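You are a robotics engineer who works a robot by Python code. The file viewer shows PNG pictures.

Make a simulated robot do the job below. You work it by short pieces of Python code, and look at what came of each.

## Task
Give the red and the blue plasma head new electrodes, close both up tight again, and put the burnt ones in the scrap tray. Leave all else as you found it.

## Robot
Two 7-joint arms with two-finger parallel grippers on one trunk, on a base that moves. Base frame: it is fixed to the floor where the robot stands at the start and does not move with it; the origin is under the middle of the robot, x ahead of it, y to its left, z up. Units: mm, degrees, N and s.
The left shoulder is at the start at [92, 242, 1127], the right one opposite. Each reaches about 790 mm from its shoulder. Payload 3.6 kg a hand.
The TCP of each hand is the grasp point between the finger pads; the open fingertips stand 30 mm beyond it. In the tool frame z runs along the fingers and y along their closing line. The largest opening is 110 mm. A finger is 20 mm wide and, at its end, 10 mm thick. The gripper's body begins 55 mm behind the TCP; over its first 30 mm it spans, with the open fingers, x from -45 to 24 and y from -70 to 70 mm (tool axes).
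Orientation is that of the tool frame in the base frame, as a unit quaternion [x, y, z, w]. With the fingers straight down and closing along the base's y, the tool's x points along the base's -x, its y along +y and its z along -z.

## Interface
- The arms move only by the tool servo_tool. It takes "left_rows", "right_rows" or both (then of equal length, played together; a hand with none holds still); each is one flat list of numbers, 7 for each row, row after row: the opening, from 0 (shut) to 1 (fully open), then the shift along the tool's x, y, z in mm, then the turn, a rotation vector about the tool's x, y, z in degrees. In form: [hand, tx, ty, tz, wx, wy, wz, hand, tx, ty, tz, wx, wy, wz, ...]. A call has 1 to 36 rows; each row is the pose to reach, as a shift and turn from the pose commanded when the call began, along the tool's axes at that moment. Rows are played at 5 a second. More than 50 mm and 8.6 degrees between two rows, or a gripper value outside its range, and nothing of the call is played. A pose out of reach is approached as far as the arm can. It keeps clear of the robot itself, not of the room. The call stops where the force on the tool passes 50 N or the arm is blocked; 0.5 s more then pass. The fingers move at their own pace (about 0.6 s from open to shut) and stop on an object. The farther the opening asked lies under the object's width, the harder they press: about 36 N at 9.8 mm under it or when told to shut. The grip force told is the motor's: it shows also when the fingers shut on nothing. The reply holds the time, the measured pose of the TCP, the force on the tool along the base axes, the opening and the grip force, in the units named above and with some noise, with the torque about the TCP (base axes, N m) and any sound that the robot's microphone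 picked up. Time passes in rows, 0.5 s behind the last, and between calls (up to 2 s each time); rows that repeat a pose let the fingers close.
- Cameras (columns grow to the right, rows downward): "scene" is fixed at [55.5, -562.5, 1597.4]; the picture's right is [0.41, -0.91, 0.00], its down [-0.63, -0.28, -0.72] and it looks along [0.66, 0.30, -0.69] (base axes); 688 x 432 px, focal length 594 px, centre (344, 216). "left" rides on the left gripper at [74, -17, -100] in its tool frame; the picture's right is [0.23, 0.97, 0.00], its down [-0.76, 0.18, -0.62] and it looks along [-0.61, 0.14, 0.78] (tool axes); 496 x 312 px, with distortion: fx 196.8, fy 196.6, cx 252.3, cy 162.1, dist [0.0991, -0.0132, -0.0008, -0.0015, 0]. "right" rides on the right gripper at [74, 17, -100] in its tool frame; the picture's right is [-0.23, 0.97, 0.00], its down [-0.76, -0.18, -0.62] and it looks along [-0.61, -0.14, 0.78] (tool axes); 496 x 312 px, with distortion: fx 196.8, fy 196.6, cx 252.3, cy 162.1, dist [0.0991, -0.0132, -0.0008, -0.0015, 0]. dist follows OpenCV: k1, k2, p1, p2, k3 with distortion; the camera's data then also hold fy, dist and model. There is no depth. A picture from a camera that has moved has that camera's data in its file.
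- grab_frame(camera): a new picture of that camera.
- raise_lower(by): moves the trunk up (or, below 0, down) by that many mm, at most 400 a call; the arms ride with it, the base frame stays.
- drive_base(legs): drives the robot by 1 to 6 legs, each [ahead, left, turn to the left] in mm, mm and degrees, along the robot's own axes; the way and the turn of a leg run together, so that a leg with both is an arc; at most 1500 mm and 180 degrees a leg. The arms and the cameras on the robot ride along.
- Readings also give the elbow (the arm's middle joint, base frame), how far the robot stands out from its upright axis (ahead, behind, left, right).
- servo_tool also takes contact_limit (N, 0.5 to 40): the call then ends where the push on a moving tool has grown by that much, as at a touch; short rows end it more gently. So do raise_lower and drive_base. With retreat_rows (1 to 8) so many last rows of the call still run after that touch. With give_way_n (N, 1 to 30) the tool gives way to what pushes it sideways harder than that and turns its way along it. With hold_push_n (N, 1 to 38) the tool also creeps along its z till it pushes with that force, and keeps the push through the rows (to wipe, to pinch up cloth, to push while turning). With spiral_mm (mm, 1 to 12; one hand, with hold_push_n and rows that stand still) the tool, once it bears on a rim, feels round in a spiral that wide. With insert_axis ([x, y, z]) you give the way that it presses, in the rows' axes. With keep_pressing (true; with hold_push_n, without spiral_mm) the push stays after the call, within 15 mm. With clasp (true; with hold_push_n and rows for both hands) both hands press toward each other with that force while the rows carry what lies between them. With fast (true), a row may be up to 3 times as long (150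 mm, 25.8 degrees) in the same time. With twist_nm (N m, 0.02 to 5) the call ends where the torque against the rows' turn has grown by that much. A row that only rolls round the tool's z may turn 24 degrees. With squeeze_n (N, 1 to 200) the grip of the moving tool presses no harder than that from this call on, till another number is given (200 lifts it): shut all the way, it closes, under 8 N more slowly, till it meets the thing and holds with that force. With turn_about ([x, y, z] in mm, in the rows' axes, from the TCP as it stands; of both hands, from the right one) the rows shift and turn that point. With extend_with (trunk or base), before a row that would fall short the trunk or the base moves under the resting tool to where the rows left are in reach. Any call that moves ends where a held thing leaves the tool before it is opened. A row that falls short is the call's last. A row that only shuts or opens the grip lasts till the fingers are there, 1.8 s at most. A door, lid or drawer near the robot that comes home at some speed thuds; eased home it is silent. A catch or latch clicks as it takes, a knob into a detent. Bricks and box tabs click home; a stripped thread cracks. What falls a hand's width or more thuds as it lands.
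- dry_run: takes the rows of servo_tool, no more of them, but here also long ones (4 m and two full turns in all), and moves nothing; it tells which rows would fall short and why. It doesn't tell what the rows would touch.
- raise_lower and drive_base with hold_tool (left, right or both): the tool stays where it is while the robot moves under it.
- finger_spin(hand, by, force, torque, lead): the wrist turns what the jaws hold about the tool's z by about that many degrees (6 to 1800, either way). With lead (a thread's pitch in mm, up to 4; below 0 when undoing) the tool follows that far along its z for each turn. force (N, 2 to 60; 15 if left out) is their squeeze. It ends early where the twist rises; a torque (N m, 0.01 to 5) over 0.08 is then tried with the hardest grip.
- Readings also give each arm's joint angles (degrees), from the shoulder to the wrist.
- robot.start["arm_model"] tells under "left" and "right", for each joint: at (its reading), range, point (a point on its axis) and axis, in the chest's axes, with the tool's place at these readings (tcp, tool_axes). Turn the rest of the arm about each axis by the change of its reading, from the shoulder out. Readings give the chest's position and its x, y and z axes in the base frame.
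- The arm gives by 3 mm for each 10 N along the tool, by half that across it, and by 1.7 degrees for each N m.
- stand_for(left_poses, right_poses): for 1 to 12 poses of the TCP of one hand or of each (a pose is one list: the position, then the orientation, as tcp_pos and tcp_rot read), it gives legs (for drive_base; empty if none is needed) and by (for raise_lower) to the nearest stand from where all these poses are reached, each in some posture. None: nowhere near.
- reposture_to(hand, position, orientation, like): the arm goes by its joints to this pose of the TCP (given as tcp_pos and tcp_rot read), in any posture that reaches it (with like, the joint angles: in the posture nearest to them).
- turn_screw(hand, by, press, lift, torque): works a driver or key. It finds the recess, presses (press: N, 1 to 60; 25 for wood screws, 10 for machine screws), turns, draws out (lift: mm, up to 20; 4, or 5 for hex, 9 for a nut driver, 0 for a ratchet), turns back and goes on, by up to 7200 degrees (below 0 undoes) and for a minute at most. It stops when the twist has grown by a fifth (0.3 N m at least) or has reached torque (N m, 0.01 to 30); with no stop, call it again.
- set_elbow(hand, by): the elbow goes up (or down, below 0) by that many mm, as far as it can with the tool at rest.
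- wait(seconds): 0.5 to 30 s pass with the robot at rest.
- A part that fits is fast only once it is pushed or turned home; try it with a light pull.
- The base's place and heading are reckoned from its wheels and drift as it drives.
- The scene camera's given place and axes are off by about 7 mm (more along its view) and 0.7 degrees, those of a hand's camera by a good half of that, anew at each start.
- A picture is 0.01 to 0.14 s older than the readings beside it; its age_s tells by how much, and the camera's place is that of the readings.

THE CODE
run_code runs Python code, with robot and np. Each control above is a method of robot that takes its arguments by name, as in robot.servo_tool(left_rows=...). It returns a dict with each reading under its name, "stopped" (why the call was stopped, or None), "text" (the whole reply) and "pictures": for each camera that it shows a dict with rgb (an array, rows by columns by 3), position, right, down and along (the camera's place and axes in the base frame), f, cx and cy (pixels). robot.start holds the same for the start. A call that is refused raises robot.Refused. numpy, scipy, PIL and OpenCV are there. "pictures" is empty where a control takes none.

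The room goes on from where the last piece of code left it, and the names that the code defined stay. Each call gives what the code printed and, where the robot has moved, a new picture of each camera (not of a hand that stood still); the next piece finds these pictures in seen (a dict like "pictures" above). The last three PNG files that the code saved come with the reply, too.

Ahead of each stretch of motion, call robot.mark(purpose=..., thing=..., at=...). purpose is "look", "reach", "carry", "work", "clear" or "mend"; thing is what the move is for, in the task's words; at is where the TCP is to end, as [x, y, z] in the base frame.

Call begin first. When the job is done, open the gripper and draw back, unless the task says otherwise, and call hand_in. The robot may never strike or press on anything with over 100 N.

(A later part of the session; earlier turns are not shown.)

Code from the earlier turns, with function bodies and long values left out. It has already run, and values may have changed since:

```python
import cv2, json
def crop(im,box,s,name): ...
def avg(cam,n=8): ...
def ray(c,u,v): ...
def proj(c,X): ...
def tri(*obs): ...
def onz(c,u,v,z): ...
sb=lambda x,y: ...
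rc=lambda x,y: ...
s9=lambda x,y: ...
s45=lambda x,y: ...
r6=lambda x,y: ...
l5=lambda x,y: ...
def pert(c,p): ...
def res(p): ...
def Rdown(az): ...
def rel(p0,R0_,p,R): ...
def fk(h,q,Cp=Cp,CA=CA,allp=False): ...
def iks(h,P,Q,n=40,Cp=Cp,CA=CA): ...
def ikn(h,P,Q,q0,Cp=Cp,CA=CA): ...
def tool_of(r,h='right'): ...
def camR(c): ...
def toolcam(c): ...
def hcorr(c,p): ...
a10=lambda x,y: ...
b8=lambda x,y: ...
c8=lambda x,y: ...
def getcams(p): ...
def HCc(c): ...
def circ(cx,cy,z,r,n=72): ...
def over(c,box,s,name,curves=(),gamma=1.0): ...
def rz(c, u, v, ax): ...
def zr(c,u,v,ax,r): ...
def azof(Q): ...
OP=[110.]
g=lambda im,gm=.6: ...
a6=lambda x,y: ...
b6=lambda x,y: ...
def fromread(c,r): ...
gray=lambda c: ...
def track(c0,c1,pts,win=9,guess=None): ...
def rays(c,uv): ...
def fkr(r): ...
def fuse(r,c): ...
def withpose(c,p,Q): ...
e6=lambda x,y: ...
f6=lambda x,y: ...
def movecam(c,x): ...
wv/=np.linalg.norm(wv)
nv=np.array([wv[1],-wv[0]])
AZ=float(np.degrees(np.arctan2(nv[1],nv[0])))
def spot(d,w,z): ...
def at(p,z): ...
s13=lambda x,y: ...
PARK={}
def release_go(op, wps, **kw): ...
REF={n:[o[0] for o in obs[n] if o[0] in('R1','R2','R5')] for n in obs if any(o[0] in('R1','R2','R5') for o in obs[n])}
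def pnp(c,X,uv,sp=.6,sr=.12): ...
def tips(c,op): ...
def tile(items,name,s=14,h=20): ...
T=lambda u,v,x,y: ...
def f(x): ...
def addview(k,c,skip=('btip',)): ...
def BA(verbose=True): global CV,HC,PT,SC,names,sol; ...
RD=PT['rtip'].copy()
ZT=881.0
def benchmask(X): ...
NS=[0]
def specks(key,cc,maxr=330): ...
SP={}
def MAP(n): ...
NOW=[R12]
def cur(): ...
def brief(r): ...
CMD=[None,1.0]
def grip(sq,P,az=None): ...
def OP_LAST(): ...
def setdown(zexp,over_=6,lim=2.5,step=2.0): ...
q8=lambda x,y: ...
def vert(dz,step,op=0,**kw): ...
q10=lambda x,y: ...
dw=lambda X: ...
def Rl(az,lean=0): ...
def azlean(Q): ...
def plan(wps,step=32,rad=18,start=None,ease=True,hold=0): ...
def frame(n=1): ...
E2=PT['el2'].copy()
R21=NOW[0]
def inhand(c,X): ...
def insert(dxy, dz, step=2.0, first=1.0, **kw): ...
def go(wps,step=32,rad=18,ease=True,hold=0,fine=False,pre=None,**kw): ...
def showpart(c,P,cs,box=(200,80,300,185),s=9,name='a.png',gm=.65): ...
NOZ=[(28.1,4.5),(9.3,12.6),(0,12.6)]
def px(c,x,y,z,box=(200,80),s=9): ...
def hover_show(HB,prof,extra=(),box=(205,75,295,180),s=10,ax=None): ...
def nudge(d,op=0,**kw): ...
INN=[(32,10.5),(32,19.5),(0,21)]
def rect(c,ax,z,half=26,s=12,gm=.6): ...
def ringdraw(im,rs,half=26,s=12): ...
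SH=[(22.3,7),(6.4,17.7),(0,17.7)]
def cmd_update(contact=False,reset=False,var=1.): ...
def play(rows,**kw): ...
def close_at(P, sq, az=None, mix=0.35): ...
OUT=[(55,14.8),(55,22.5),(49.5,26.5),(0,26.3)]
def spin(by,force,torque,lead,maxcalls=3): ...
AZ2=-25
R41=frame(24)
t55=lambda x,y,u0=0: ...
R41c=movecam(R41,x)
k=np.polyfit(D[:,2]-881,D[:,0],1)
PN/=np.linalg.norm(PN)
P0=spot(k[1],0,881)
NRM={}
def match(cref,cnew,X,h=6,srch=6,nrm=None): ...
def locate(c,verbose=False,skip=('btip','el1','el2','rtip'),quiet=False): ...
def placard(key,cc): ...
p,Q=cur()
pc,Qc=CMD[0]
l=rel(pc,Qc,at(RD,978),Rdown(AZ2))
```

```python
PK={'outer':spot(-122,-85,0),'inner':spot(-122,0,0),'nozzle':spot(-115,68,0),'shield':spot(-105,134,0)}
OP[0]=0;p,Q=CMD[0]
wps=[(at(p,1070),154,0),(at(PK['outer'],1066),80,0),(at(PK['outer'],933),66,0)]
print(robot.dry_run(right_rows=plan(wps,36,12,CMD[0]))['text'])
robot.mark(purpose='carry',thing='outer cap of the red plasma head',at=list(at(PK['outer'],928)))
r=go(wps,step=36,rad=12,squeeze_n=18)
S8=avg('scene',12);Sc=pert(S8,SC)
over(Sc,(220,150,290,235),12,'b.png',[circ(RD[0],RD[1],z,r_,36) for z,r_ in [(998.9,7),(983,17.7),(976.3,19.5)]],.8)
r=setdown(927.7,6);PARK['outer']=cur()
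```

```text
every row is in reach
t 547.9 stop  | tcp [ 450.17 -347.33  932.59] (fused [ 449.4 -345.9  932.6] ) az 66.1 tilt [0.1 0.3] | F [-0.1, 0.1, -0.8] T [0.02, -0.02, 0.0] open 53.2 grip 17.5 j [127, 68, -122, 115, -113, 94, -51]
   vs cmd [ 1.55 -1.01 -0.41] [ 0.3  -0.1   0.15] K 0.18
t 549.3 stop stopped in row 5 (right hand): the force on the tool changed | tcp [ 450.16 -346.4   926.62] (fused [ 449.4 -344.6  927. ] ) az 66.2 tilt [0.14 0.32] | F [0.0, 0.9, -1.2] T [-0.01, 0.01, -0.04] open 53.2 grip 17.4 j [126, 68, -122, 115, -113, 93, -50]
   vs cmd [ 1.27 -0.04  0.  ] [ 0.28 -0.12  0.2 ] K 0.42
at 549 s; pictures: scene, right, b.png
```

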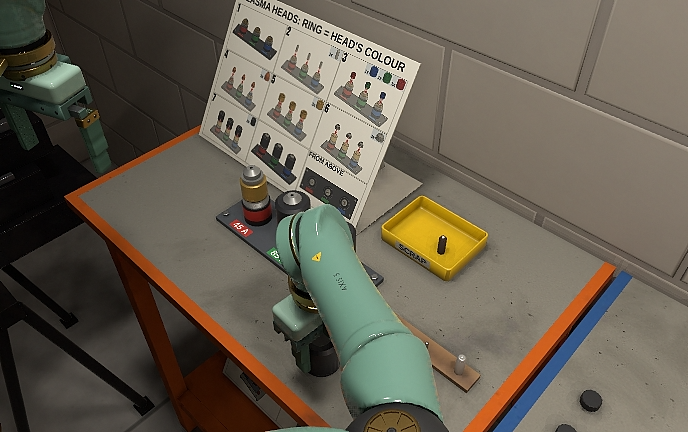

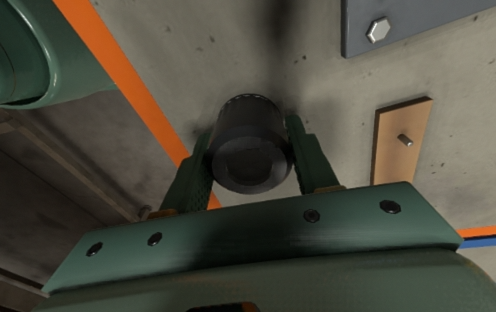

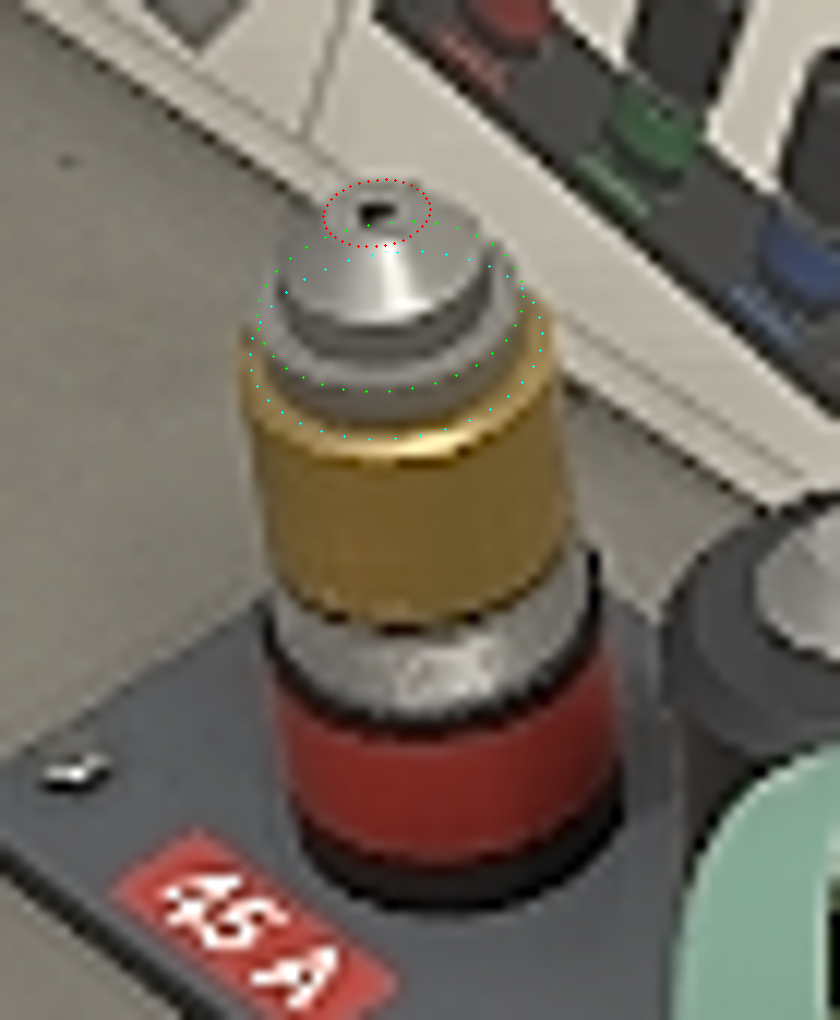

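```python
p,Q=CMD[0]
robot.mark(purpose='reach',thing='shield of the red plasma head',at=list(at(RD,1015)))
r=go([(at(p,1035),62,66),(at(RD,1058),AZ2,44),(at(RD,1015),AZ2,44)],pre=68,step=36,rad=20)
showpart(NOW[0],RD,[(976.4+z,r_) for z,r_ in SH],box=(200,70,300,175),s=9)
```

```text
t 553.9 stop  | tcp [ 654.   -127.51 1014.77] (fused [ 654.5 -126.3 1015.9] ) az -25.1 tilt [0.3  0.01] | F [0.0, -0.1, 0.5] T [-0.04, -0.01, 0.01] open 44.5 grip 0.0 j [116, 9, -107, 44, -105, 109, 23]
   vs cmd [-1.07  0.66 -0.23] [ 0.01 -0.3  -0.09] K 0.12
at 554 s; pictures: scene, right, a.png
```

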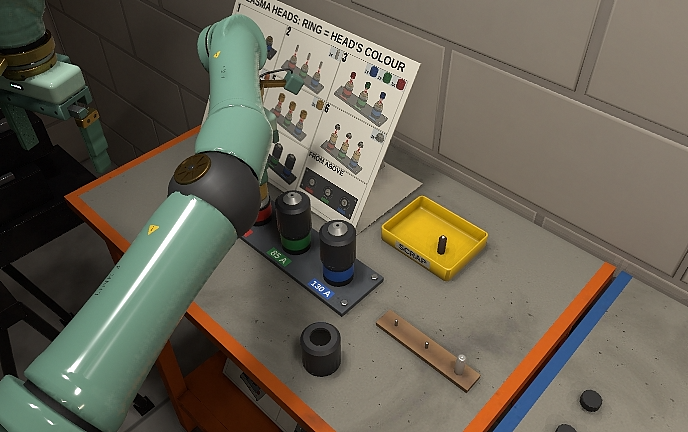

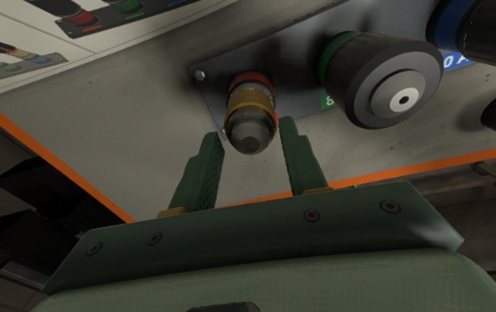

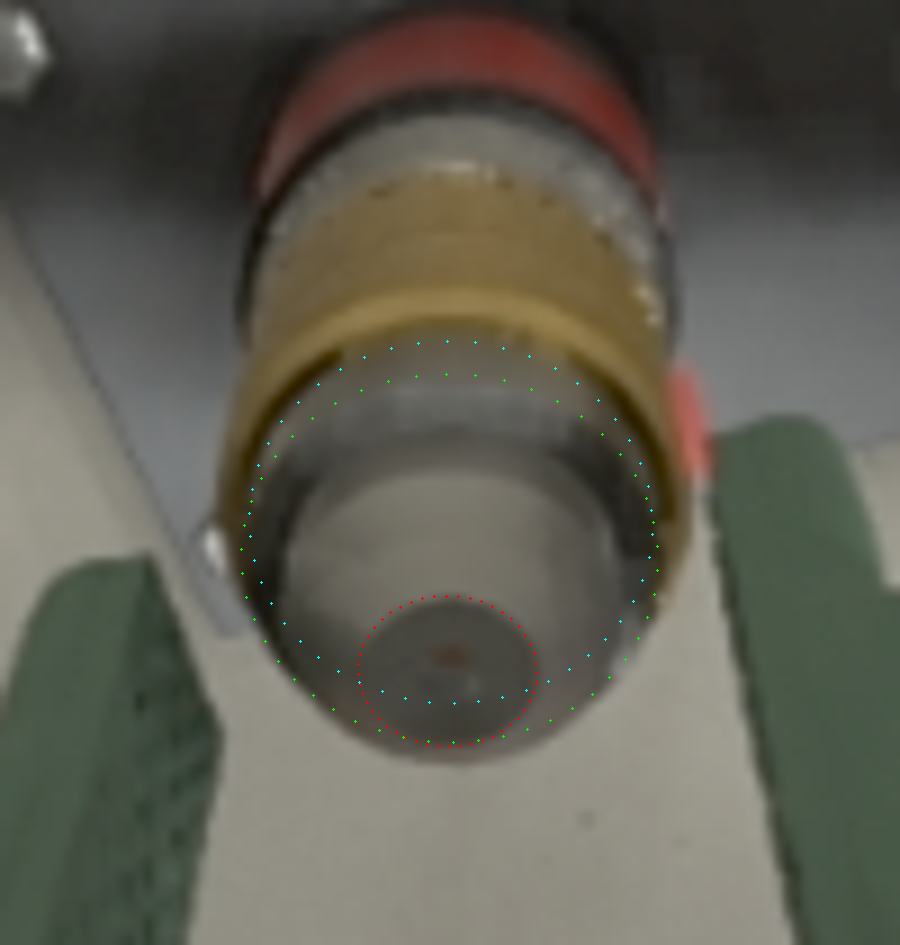

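```python
placard('m42',NOW[0]);specks('m42',NOW[0],380)
robot.mark(purpose='carry',thing='shield of the red plasma head',at=list(at(PK['shield'],919)))
r=close_at(at(RD,1014.6),12,AZ2,mix=.5)
assert 26<r['right_opening']<30 and r['right_grasp_force']>6
SB=inhand(NOW[0],at(RD,976.3));print(SB)
p,Q=CMD[0]
wps=[(at(p,1054),AZ2,0),(at(PK['shield'],1045),AZ,0),(at(PK['shield'],ZT+SB[2]+5),AZ,0)]
d=robot.dry_run(right_rows=plan(wps,32,14,CMD[0]))['text'];print(d);assert 'every row' in d
r=go(wps,rad=14,step=32)
r=setdown(ZT+SB[2],5);PARK['shield']=cur()[0]+cur()[1]@SB;specks('m43',NOW[0])
```

```text
new placard points 8
new specks 4 all 106
t 555.7 stop  | tcp [ 654.68 -127.99 1013.78] (fused [ 655.1 -127.  1014. ] ) az -25.1 tilt [0.06 0.08] | F [-1.0, 0.5, 0.4] T [-0.02, 0.01, 0.01] open 27.4 grip 10.8 j [115, 9, -107, 43, -105, 109, 23]
   vs cmd [-0.86  0.47 -0.92] [ 0.08 -0.06 -0.06] K 0.41
[ 0.42  0.06 37.48]
every row is in reach
t 558.3 stop  | tcp [ 538.72 -145.7   923.15] (fused [ 538.1 -144.4  923. ] ) az -19.4 tilt [ 0.14 -0.11] | F [-0.3, 0.3, -1.6] T [-0.02, 0.02, -0.02] open 27.4 grip 9.8 j [110, 31, -105, 93, -112, 95, 51]
   vs cmd [ 0.97 -0.14 -0.33] [-0.11 -0.14  0.15] K 0.09
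t 559.7 stop stopped in row 4 (right hand): the force on the tool changed | tcp [ 537.87 -146.56  918.98] (fused [ 537.  -144.8  918.8] ) az -19.4 tilt [ 0.16 -0.06] | F [-0.5, -0.1, -0.4] T [0.01, -0.02, -0.02] open 27.4 grip 10.5 j [110, 31, -105, 93, -112, 94, 52]
   vs cmd [ 0.1  -0.97  0.  ] [-0.05 -0.15  0.14] K 0.34
new specks 1 all 107
at 560 s; pictures: scene, right
```

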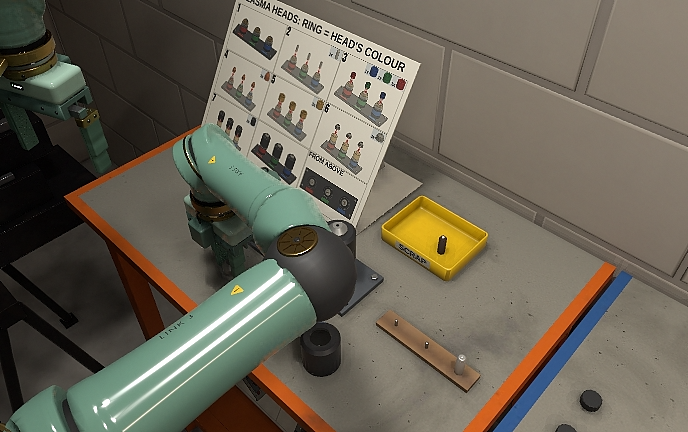

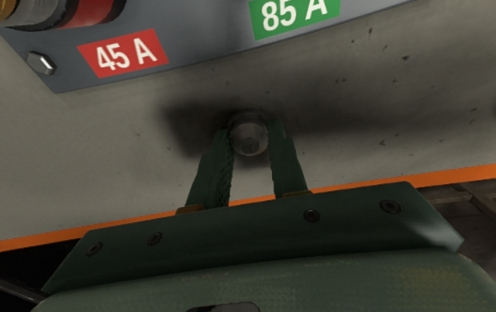

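```python
p,Q=CMD[0]
robot.mark(purpose='reach',thing='inner cap of the red plasma head',at=list(at(RD,981)))
r=go([(at(p,1038),AZ,46),(at(RD,1050),AZ2,56),(at(RD,981),AZ2,56)],pre=42,step=34,rad=20)
R44=locate(frame(16))
showpart(R44,RD,[(944.3+z,r_) for z,r_ in INN]+[(990.8,4.5)],box=(190,70,310,190),s=8)
```

```text
t 562.8 stop  | tcp [ 654.73 -128.36  981.63] (fused [ 655.5 -127.8  982.6] ) az -25.1 tilt [ 0.   -0.29] | F [0.4, 0.1, -0.2] T [-0.01, 0.04, -0.06] open 56.6 grip 0.0 j [112, 9, -107, 45, -105, 105, 26]
   vs cmd [-0.34 -0.19  0.63] [-0.29 -0.   -0.08] K 0.09
   located 26 of 29 tcp [ 654.74 -128.36  981.63] az -25.1 tilt [-0.   -0.29] shift [-0.73 -0.58 -0.92] rms 0.17
at 563 s; pictures: scene, right, a.png
```

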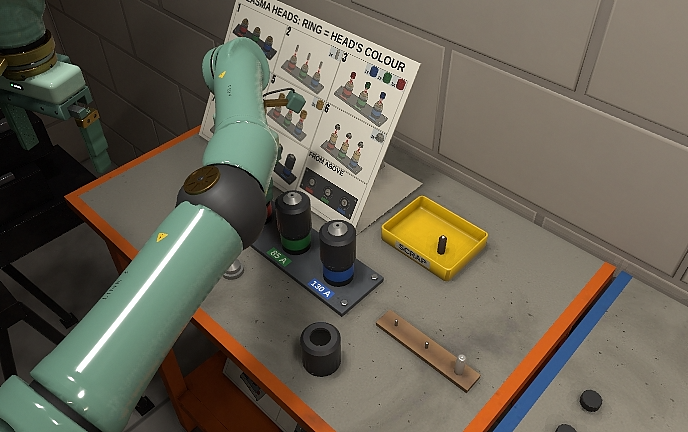

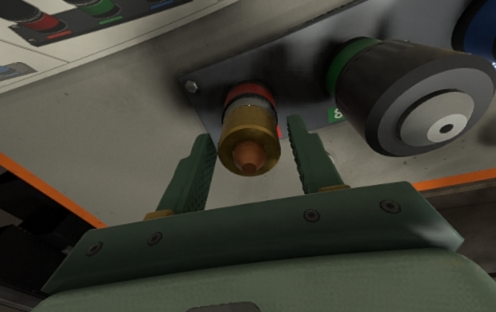

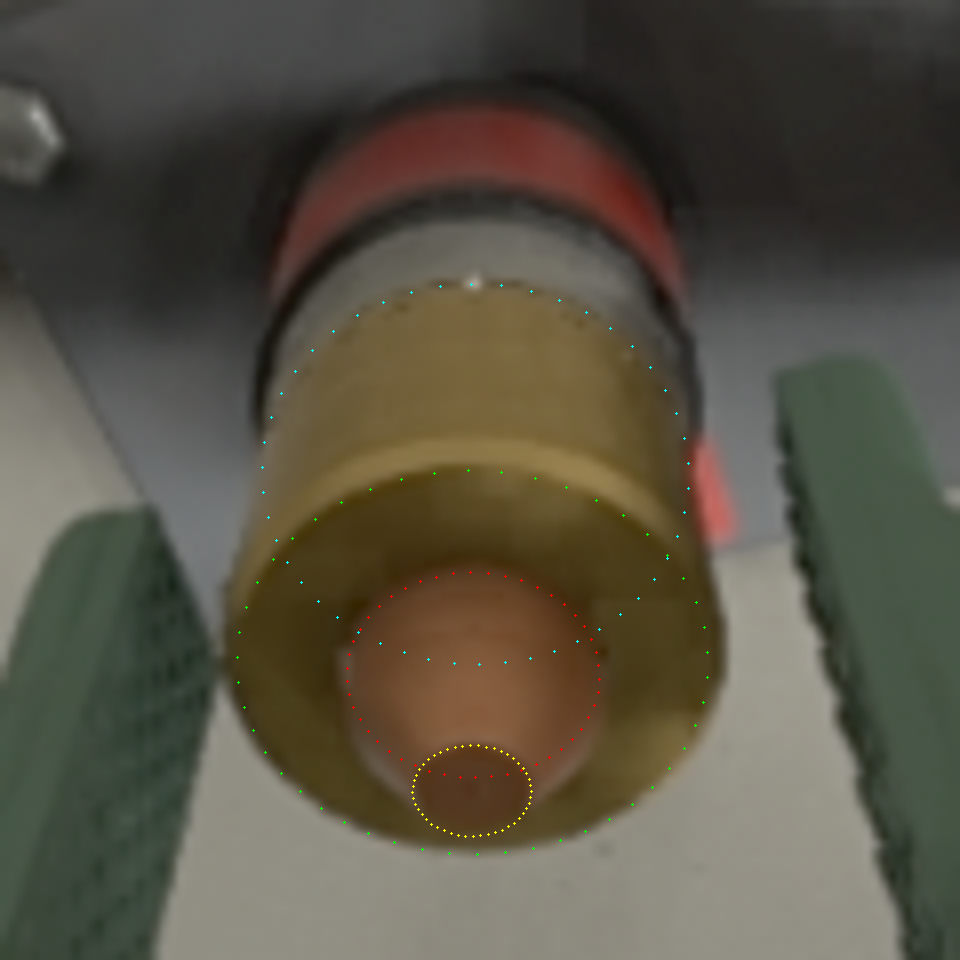

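```python
RD=RD-np.r_[wv*.25,0]
robot.mark(purpose='work',thing='inner cap of the red plasma head',at=list(at(RD,990)))
r=spin(-1620,20,1.0,-1.5,2)
showpart(NOW[0],RD,[(954+z,r_) for z,r_ in INN]+[(990.8,4.5)],box=(190,70,310,190),s=8)
```

```text
t 624.8 stop  | tcp [ 654.38 -128.48  985.73] (fused [ 654.2 -126.4  986. ] ) az 145.2 tilt [-0.21  0.27] | F [0.17, 0.25, -0.21] T [0.01, 0.02, -0.02] open 64.9 grip 0.1 j [116, 9, -114, 46, -96, 102, -144]
   >> ['fingers rolled: -890.0', 'strokes: 6']
t 654.2 stop it has come off its thread and is still held | tcp [ 655.62 -128.68  990.53] (fused [ 655.1 -126.5  991.2] ) az 145.7 tilt [-0.5   0.01] | F [0.1, -0.3, -0.6] T [0.02, 0.01, 0.04] open 42.0 grip 18.2 j [116, 8, -115, 44, -95, 103, -146]
   >> ['fingers rolled: -360.0', 'strokes: 3', 'stopped: it has come off its thread and is still held']
total -1250.0
at 654 s; pictures: scene, right, a.png
```

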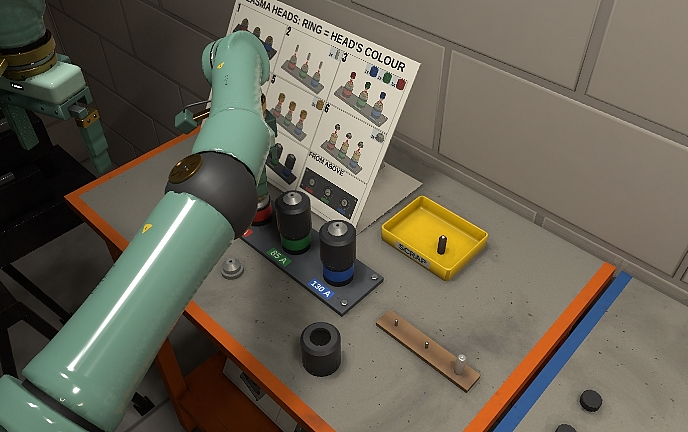

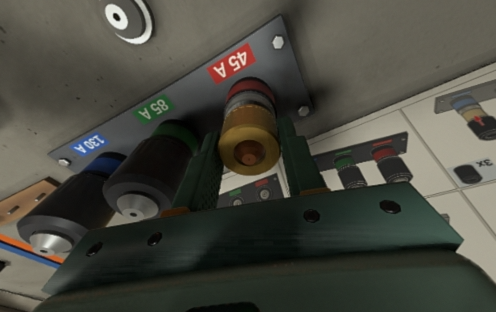

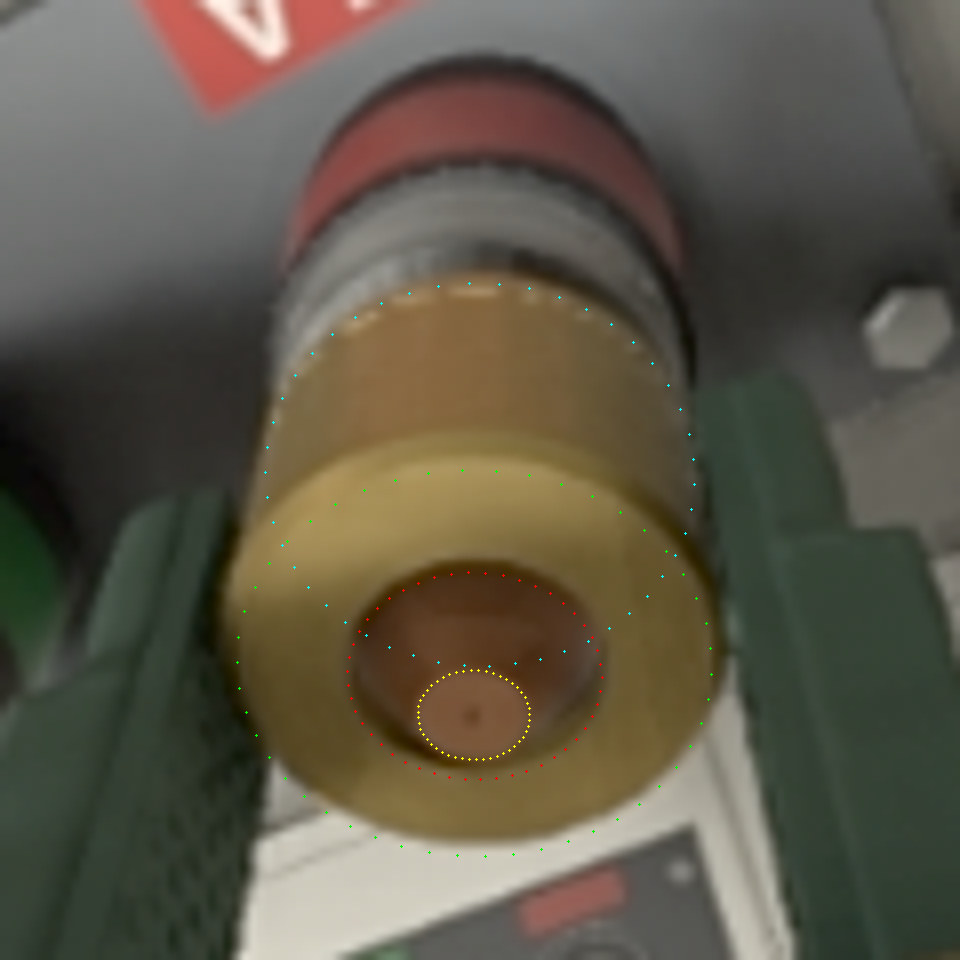

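```python
OP[0]=0;p,Q=CMD[0]
wps=[(at(p,1058),145,0),(at(PK['inner'],1052),76,0),(at(PK['inner'],925),62,0)]
d=robot.dry_run(right_rows=plan(wps,36,12,CMD[0]))['text'];print(d);assert 'every row' in d
robot.mark(purpose='carry',thing='inner cap of the red plasma head',at=list(at(PK['inner'],919)))
r=go(wps,step=36,rad=12,squeeze_n=18)
r=setdown(919,6);PARK['inner']=cur()
assert r['stopped']
p,Q=CMD[0]
robot.mark(purpose='reach',thing='nozzle of the red plasma head',at=list(at(RD,995)))
r=go([(at(p,1035),58,52),(at(RD,1050),AZ2,38),(at(RD,995.5),AZ2,38)],pre=56,step=36,rad=20)
showpart(NOW[0],RD,[(962.7+z,r_) for z,r_ in NOZ],box=(200,70,300,175),s=9)
```

```text
every row is in reach
t 658.1 stop  | tcp [ 475.67 -264.39  927.84] (fused [ 474.8 -262.8  928.1] ) az 61.8 tilt [ 0.25 -0.08] | F [0.7, -0.3, -1.0] T [-0.03, 0.0, -0.01] open 42.0 grip 17.5 j [120, 54, -115, 112, -111, 91, -34]
   vs cmd [-1.32  1.8   2.84] [-0.08 -0.25 -0.22] K 0.18
   located 4 of 6 tcp [ 477.57 -266.22  919.32] az 61.8 tilt [ 0.14 -0.06] shift [1.38 0.02 1.44] rms 0.16
t 659.8 stop stopped in row 6 (right hand): the force on the tool changed | tcp [ 477.57 -266.22  919.32] (fused [ 476.2 -266.2  917.9] ) az 61.8 tilt [ 0.14 -0.06] | F [0.3, 0.7, -1.4] T [-0.01, 0.01, -0.02] open 42.0 grip 17.4 j [120, 53, -117, 112, -111, 89, -33]
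   vs cmd [ 0.77 -0.46  0.  ] [-0.05 -0.11 -0.15] K 0.44
t 664.4 stop  | tcp [ 655.46 -129.02  993.27] (fused [ 655.6 -128.6  994. ] ) az -25.0 tilt [0.17 0.18] | F [-0.1, -0.2, 0.3] T [-0.02, 0.03, 0.01] open 39.1 grip 0.1 j [113, 9, -107, 45, -104, 106, 25]
   vs cmd [ 0.47 -0.61 -2.23] [ 0.18 -0.17  0.  ] K 0.12
at 664 s; pictures: scene, right, a.png
```

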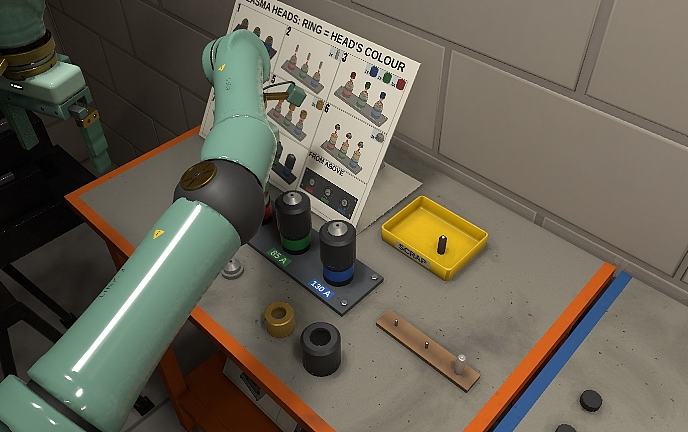

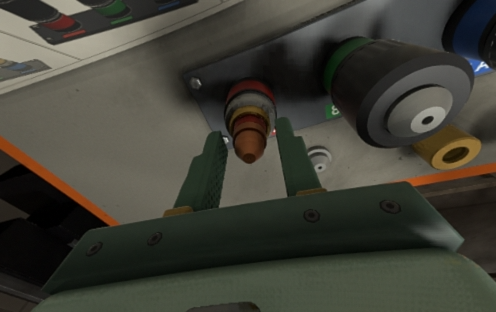

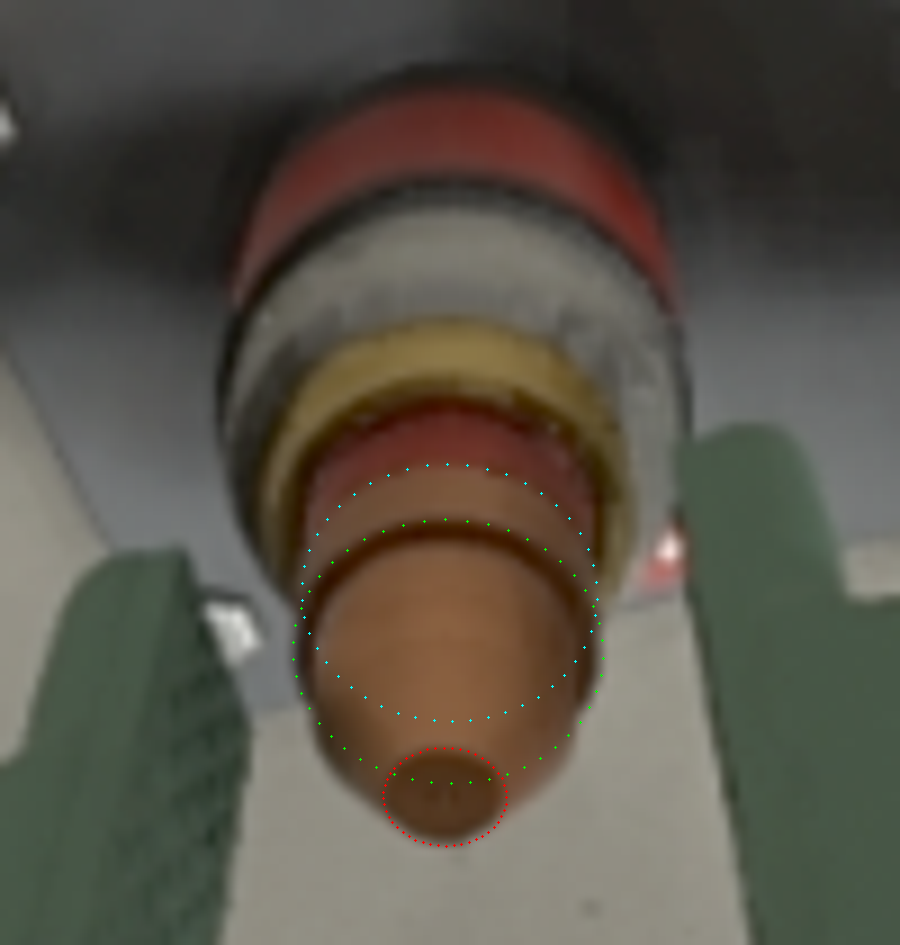

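```python
robot.mark(purpose='carry',thing='nozzle of the red plasma head',at=list(at(PK['nozzle'],914)))
r=close_at(at(RD,995.5),12,AZ2,mix=.7)
NB=inhand(NOW[0],at(RD,962.7));print(NB)
assert 24<r['right_opening']<26.5 and r['right_grasp_force']>6 and 31.5<NB[2]<35
p,Q=CMD[0]
wps=[(at(p,1052),AZ2,0),(at(PK['nozzle'],1046),AZ,0),(at(PK['nozzle'],ZT+NB[2]+6),AZ,0)]
d=robot.dry_run(right_rows=plan(wps,32,14,CMD[0]))['text'];print(d);assert 'every row' in d
r=go(wps,rad=14,step=32)
r=setdown(ZT+NB[2],4);PARK['nozzle']=cur()[0]+cur()[1]@NB;specks('m45',NOW[0])
```

```text
t 666.0 stop  | tcp [ 654.46 -128.01  995.61] (fused [ 654.2 -127.8  996.3] ) az -25.0 tilt [0.07 0.15] | F [0.9, 0.0, 1.1] T [-0.02, 0.01, 0.01] open 25.0 grip 10.5 j [114, 9, -107, 45, -104, 106, 25]
   vs cmd [-0.24  0.02 -1.27] [ 0.15 -0.07 -0.02] K 0.41
[ 0.65  0.23 32.91]
every row is in reach
t 669.1 stop  | tcp [ 505.27 -203.31  921.78] (fused [ 504.9 -202.5  921.5] ) az -19.4 tilt [0.04 0.02] | F [0.0, -0.2, -0.3] T [0.02, 0.01, -0.03] open 25.0 grip 10.8 j [113, 42, -109, 104, -112, 93, 52]
   vs cmd [-1.02  1.13  1.87] [ 0.02 -0.04  0.11] K 0.09
t 670.6 stop stopped in row 5 (right hand): the force on the tool changed | tcp [ 505.56 -204.5   914.45] (fused [ 504.5 -203.3  914. ] ) az -19.4 tilt [0.09 0.05] | F [0.1, 0.7, -0.7] T [0.04, -0.01, 0.01] open 25.0 grip 10.2 j [112, 42, -109, 104, -112, 92, 52]
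   vs cmd [-0.65 -0.28  0.  ] [ 0.05 -0.09  0.09] K 0.31
new specks 3 all 110
at 671 s; pictures: scene, right
```

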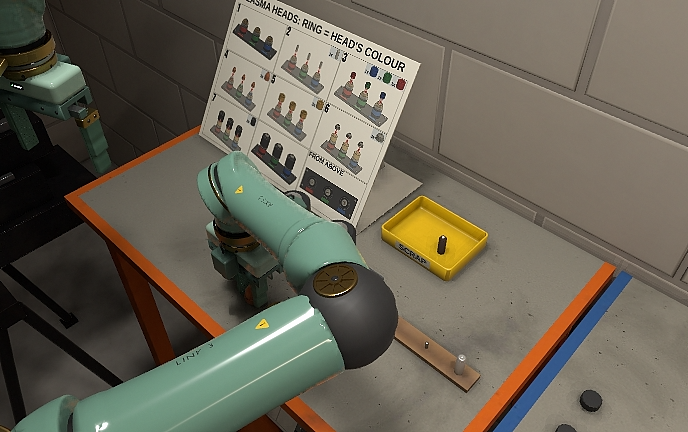

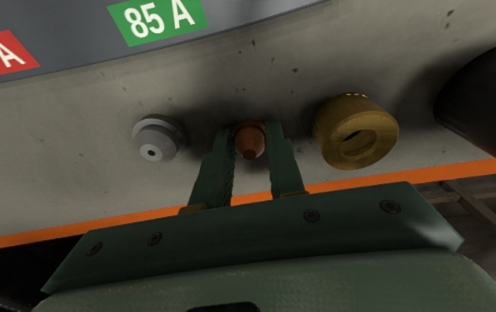

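```python
p,Q=CMD[0]
robot.mark(purpose='reach',thing='burnt electrode of the red plasma head',at=list(at(RD,996)))
r=go([(at(p,1042),AZ,34),(at(RD,1048),AZ2,28),(at(RD,996.5),AZ2,28)],pre=37,step=34,rad=20)
R46=locate(frame(20))
showpart(R46,RD,[(976.8,4.2),(962.5,12.7),(962.5,7)],box=(210,85,290,170),s=11)
```

```text
t 673.7 stop  | tcp [ 653.83 -126.51  996.85] (fused [ 654.1 -125.8  997.5] ) az -24.9 tilt [ 0.07 -0.03] | F [-0.3, -0.3, -0.2] T [-0.03, -0.01, 0.01] open 28.1 grip 0.0 j [114, 9, -108, 45, -104, 106, 25]
   vs cmd [-1.15  1.89  0.35] [-0.03 -0.07  0.13] K 0.09
   located 25 of 30 tcp [ 653.83 -126.52  996.85] az -24.9 tilt [ 0.07 -0.03] shift [-0.29 -0.68 -0.69] rms 0.13
at 674 s; pictures: scene, right, a.png
```

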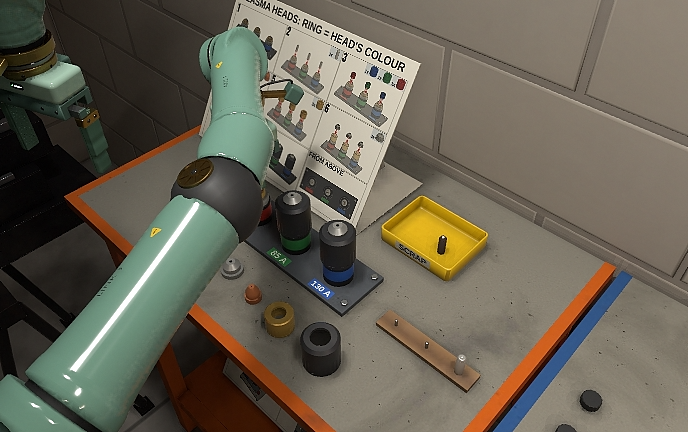

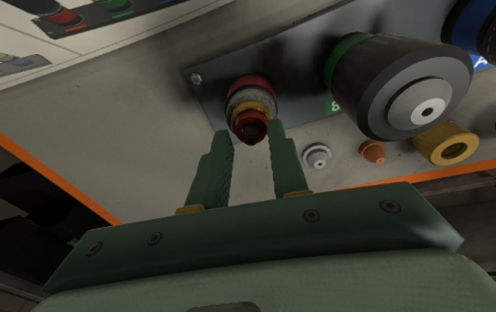

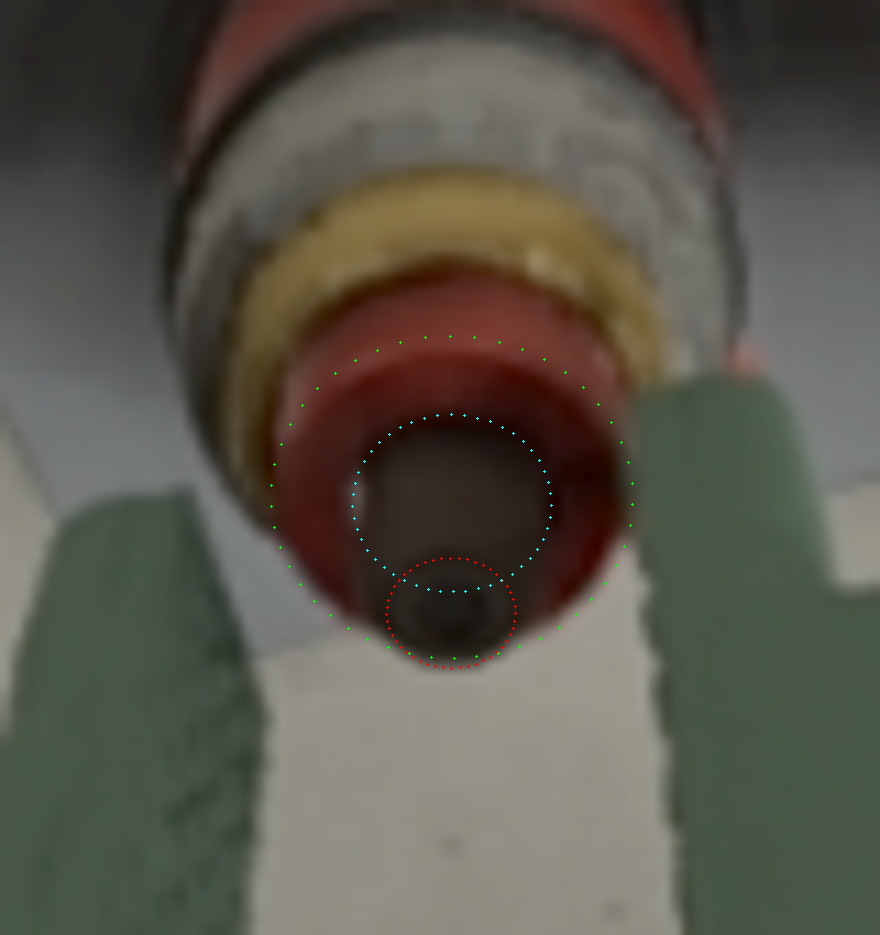

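```python
S9=avg('scene',10);Sc=pert(S9,SC);crop(S9['rgb'],(375,190,495,285),7,'b.png')
print(dw(onz(Sc,442.5,236.5,917)))
robot.mark(purpose='work',thing='burnt electrode of the red plasma head',at=list(at(RD,1025)))
r=close_at(at(RD,995.5),20,AZ2,mix=.6)
EBo=inhand(NOW[0],at(RD,943));print(EBo)
```

```text
[154.34 -82.02 917.  ]
t 674.7 stop  | tcp [ 654.26 -127.74  994.98] (fused [ 654.1 -127.5  995. ] ) az -24.8 tilt [-0.07 -0.06] | F [1.0, -0.9, 0.1] T [0.01, 0.0, -0.02] open 12.3 grip 14.0 j [114, 9, -108, 45, -104, 106, 25]
   vs cmd [-1.36  1.7  -0.33] [-0.06  0.07  0.15] K 0.35
[ 0.98  0.22 51.98]
at 675 s; pictures: scene, right, b.png
```

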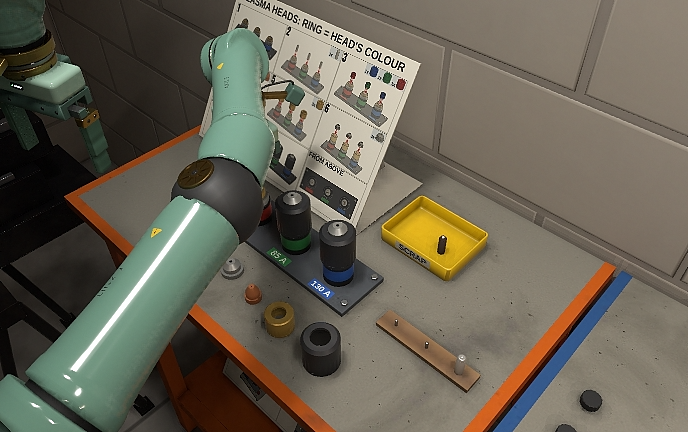

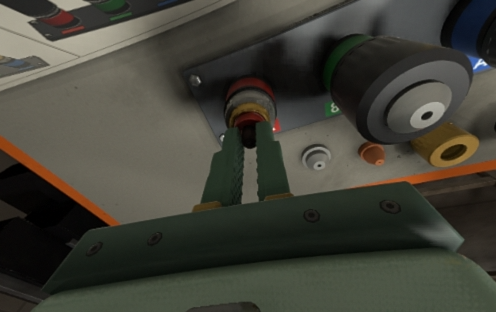

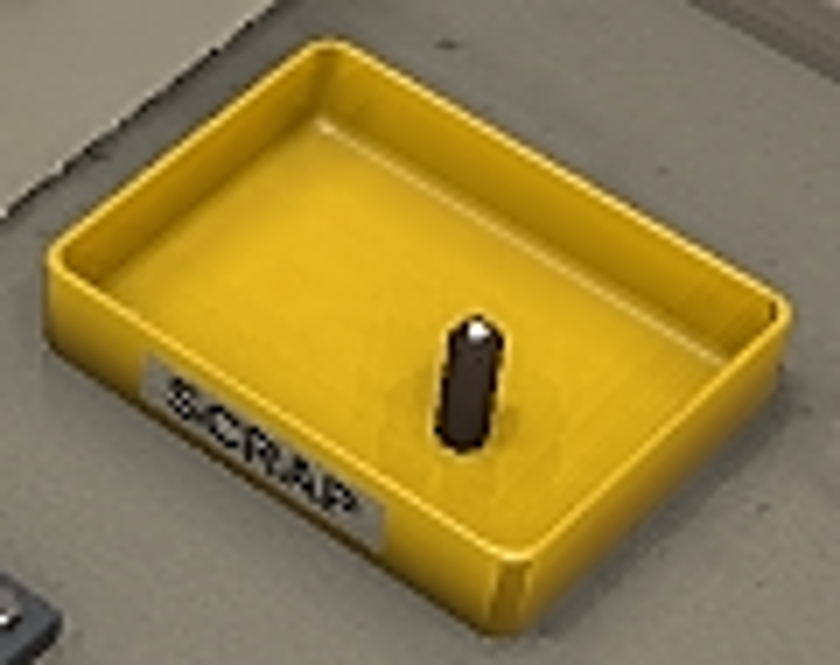

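```python
r=vert(27,4,contact_limit=6)
assert not r['stopped'] and 11<r['right_opening']<13
over(HCc(NOW[0]),(205,60,295,165),8,'a.png',[circ(RD[0],RD[1],962.5,12.7)],.55)
TR=spot(148,-48,888)-52*Rl(AZ,20)[:,2];p,Q=CMD[0]
wps=[(at(p,1072),AZ2,0,0),(spot(0,-48,1070),AZ,0,5),(at(TR,1015)-np.r_[nv*14,0],AZ,0,19),(TR,AZ,0,20)]
d=robot.dry_run(right_rows=plan(wps,32,25,CMD[0]))['text'];print(d);assert 'every row' in d
robot.mark(purpose='carry',thing='burnt electrode of the red plasma head',at=list(TR))
r=go(wps,step=32,rad=25)
```

```text
t 676.6 stop  | tcp [ 655.69 -129.28 1022.06] (fused [ 655.7 -129.  1022.5] ) az -24.8 tilt [-0.05 -0.06] | F [0.1, -0.8, -0.2] T [0.01, 0.01, 0.02] open 11.7 grip 20.6 j [116, 8, -109, 42, -103, 110, 21]
   vs cmd [ 0.55 -0.44 -0.14] [-0.05  0.04  0.13] K 0.31
every row is in reach
   located 2 of 3 tcp [ 697.12 -395.91  937.25] az -19.5 tilt [18.56 -6.53] shift [ 0.4  -0.17 -0.66] rms 0.37
t 680.5 stop  | tcp [ 697.12 -395.91  937.25] (fused [ 696.7 -395.7  937.9] ) az -19.5 tilt [18.56 -6.53] | F [-0.3, -0.3, -0.6] T [-0.01, 0.04, -0.01] open 11.7 grip 20.9 j [108, 39, -108, 54, -112, 78, 15]
   vs cmd [-1.58 -0.26  0.39] [ 0.01 -0.1  -0.01] K 0.08
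at 681 s; pictures: scene, right, a.png
```

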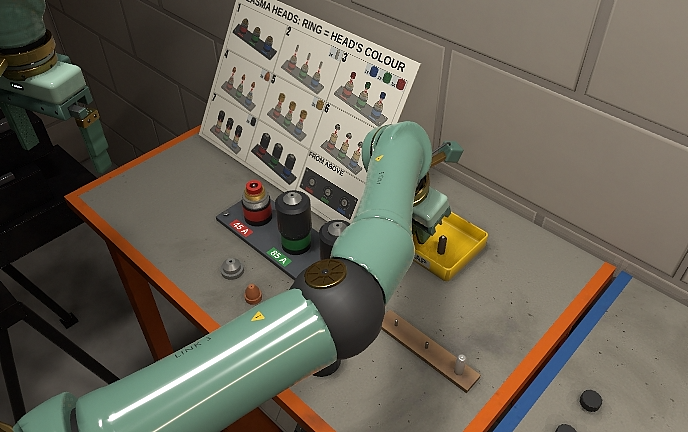

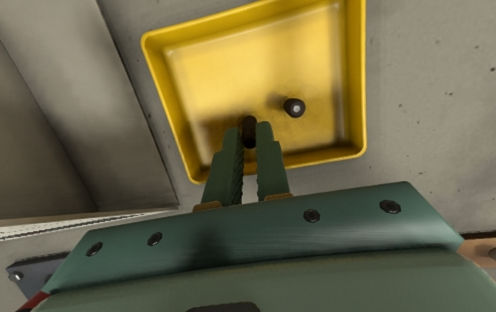

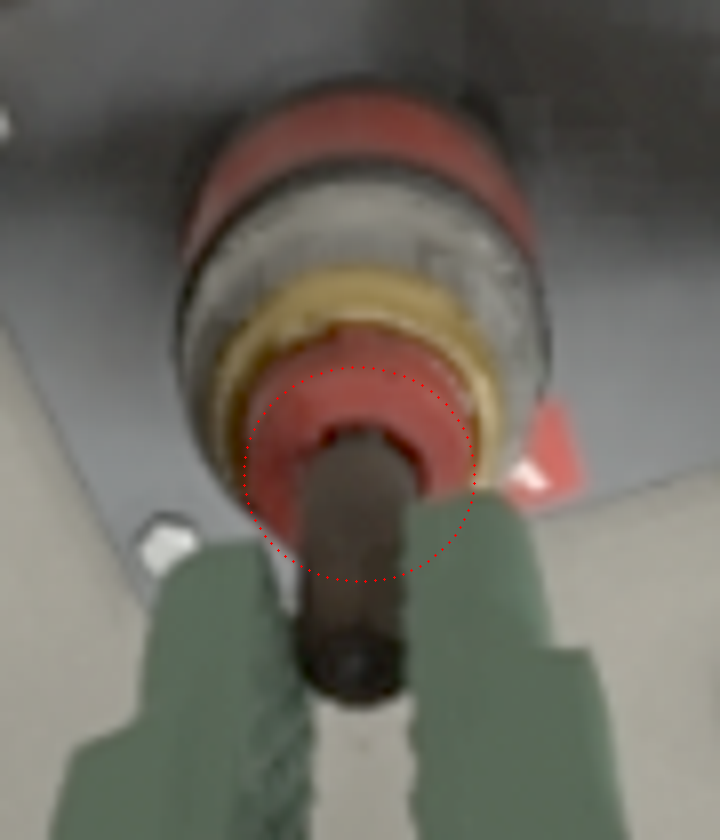

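```python
E2_=E2+np.array([0,1.2,0]);print(E2_,onz(HCc(R21),426,107,922.5))
wps=[(at(TR,992)-np.r_[nv*16,0],AZ,24,19),(at(E2_,998),AZ,28,0),(at(E2_,942),AZ,28,0)]
OP[0]=23;d=robot.dry_run(right_rows=plan(wps,34,22,CMD[0]))['text'];print(d);assert 'every row' in d
robot.mark(purpose='reach',thing='new electrode for the red plasma head',at=list(at(E2_,942)))
r=go(wps,pre=23,step=34,rad=22)
R47=NOW[0]
showpart(R47,E2_,[(922.5,4.2),(887.6,6.2)],box=(210,85,290,170),s=11)
```

```text
[ 503.96 -523.82  921.67] [ 504.17 -525.05  922.5 ]
every row is in reach
t 683.7 stop  | tcp [ 505.99 -522.34  941.46] (fused [ 504.8 -522.6  940.7] ) az -19.6 tilt [ 0.3 -0.1] | F [0.7, 0.1, 0.4] T [0.0, 0.02, -0.02] open 27.3 grip 0.0 j [123, 70, -120, 79, -112, 99, -4]
   vs cmd [ 2.03  1.48 -0.54] [-0.1  -0.3  -0.08] K 0.09
at 684 s; pictures: scene, right, a.png
```

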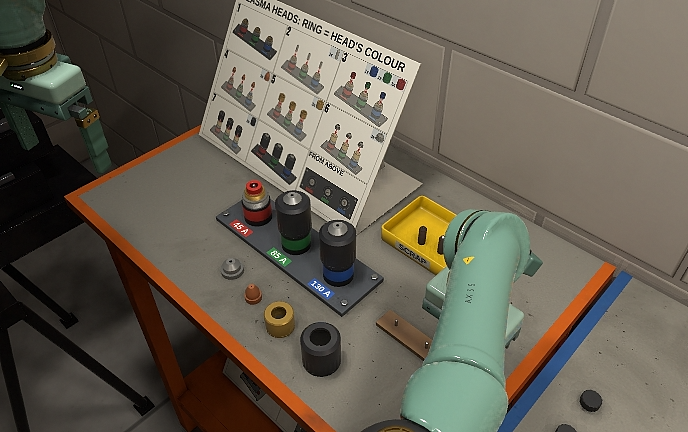

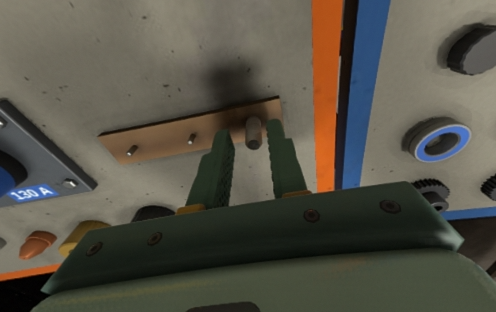

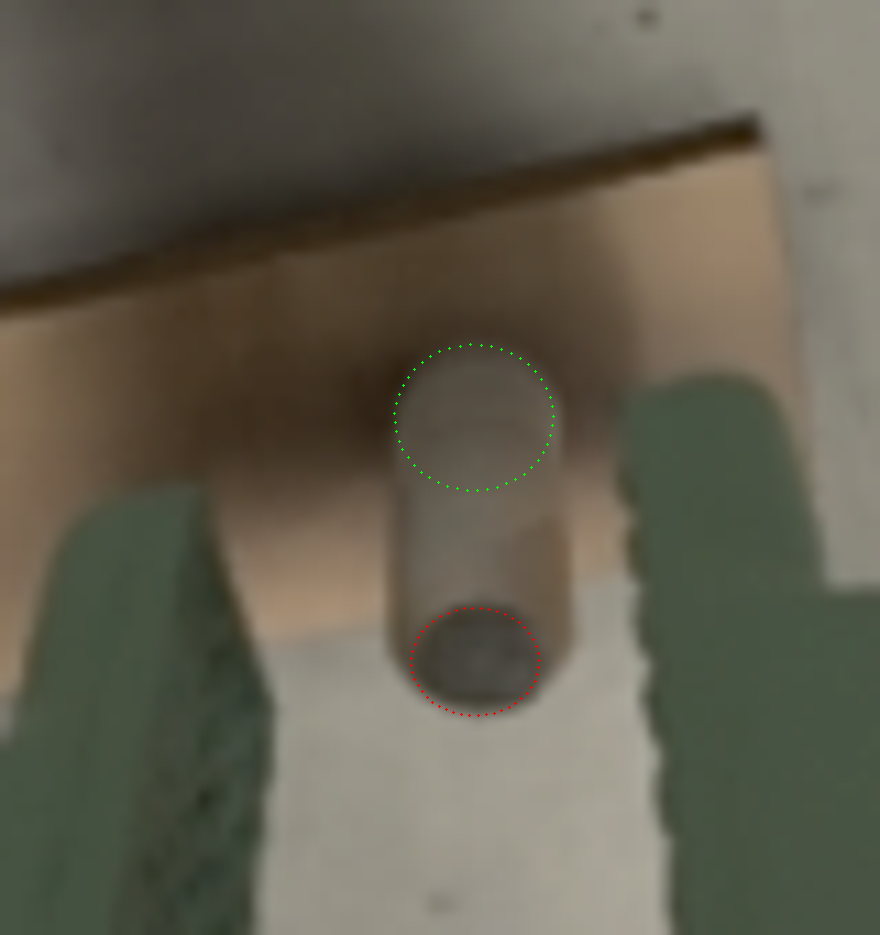

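```python
e=px(R47,480,657,922.5,(210,85),11);print(e)
robot.mark(purpose='carry',thing='new electrode for the red plasma head',at=list(at(RD,1022)))
r=close_at(at(e,941.6),20,AZ,mix=.6)
showpart(NOW[0],e,[(922.5,4.2),(887.6,6.2)],box=(210,85,290,170),s=11)
EB=inhand(NOW[0],at(e,887.6));print(EB)
```

```text
[ 504.19 -524.32  922.5 ]
t 684.9 stop  | tcp [ 504.69 -523.81  942.04] (fused [ 503.9 -524.3  941.5] ) az -19.6 tilt [ 0.22 -0.11] | F [-1.0, -1.7, 3.0] T [-0.07, -0.01, 0.0] open 11.8 grip 20.3 j [123, 70, -120, 79, -112, 99, -4]
   vs cmd [1.76 1.57 0.  ] [-0.11 -0.22 -0.12] K 0.16
[-0.54  0.61 54.43]
at 685 s; pictures: scene, right, a.png
```

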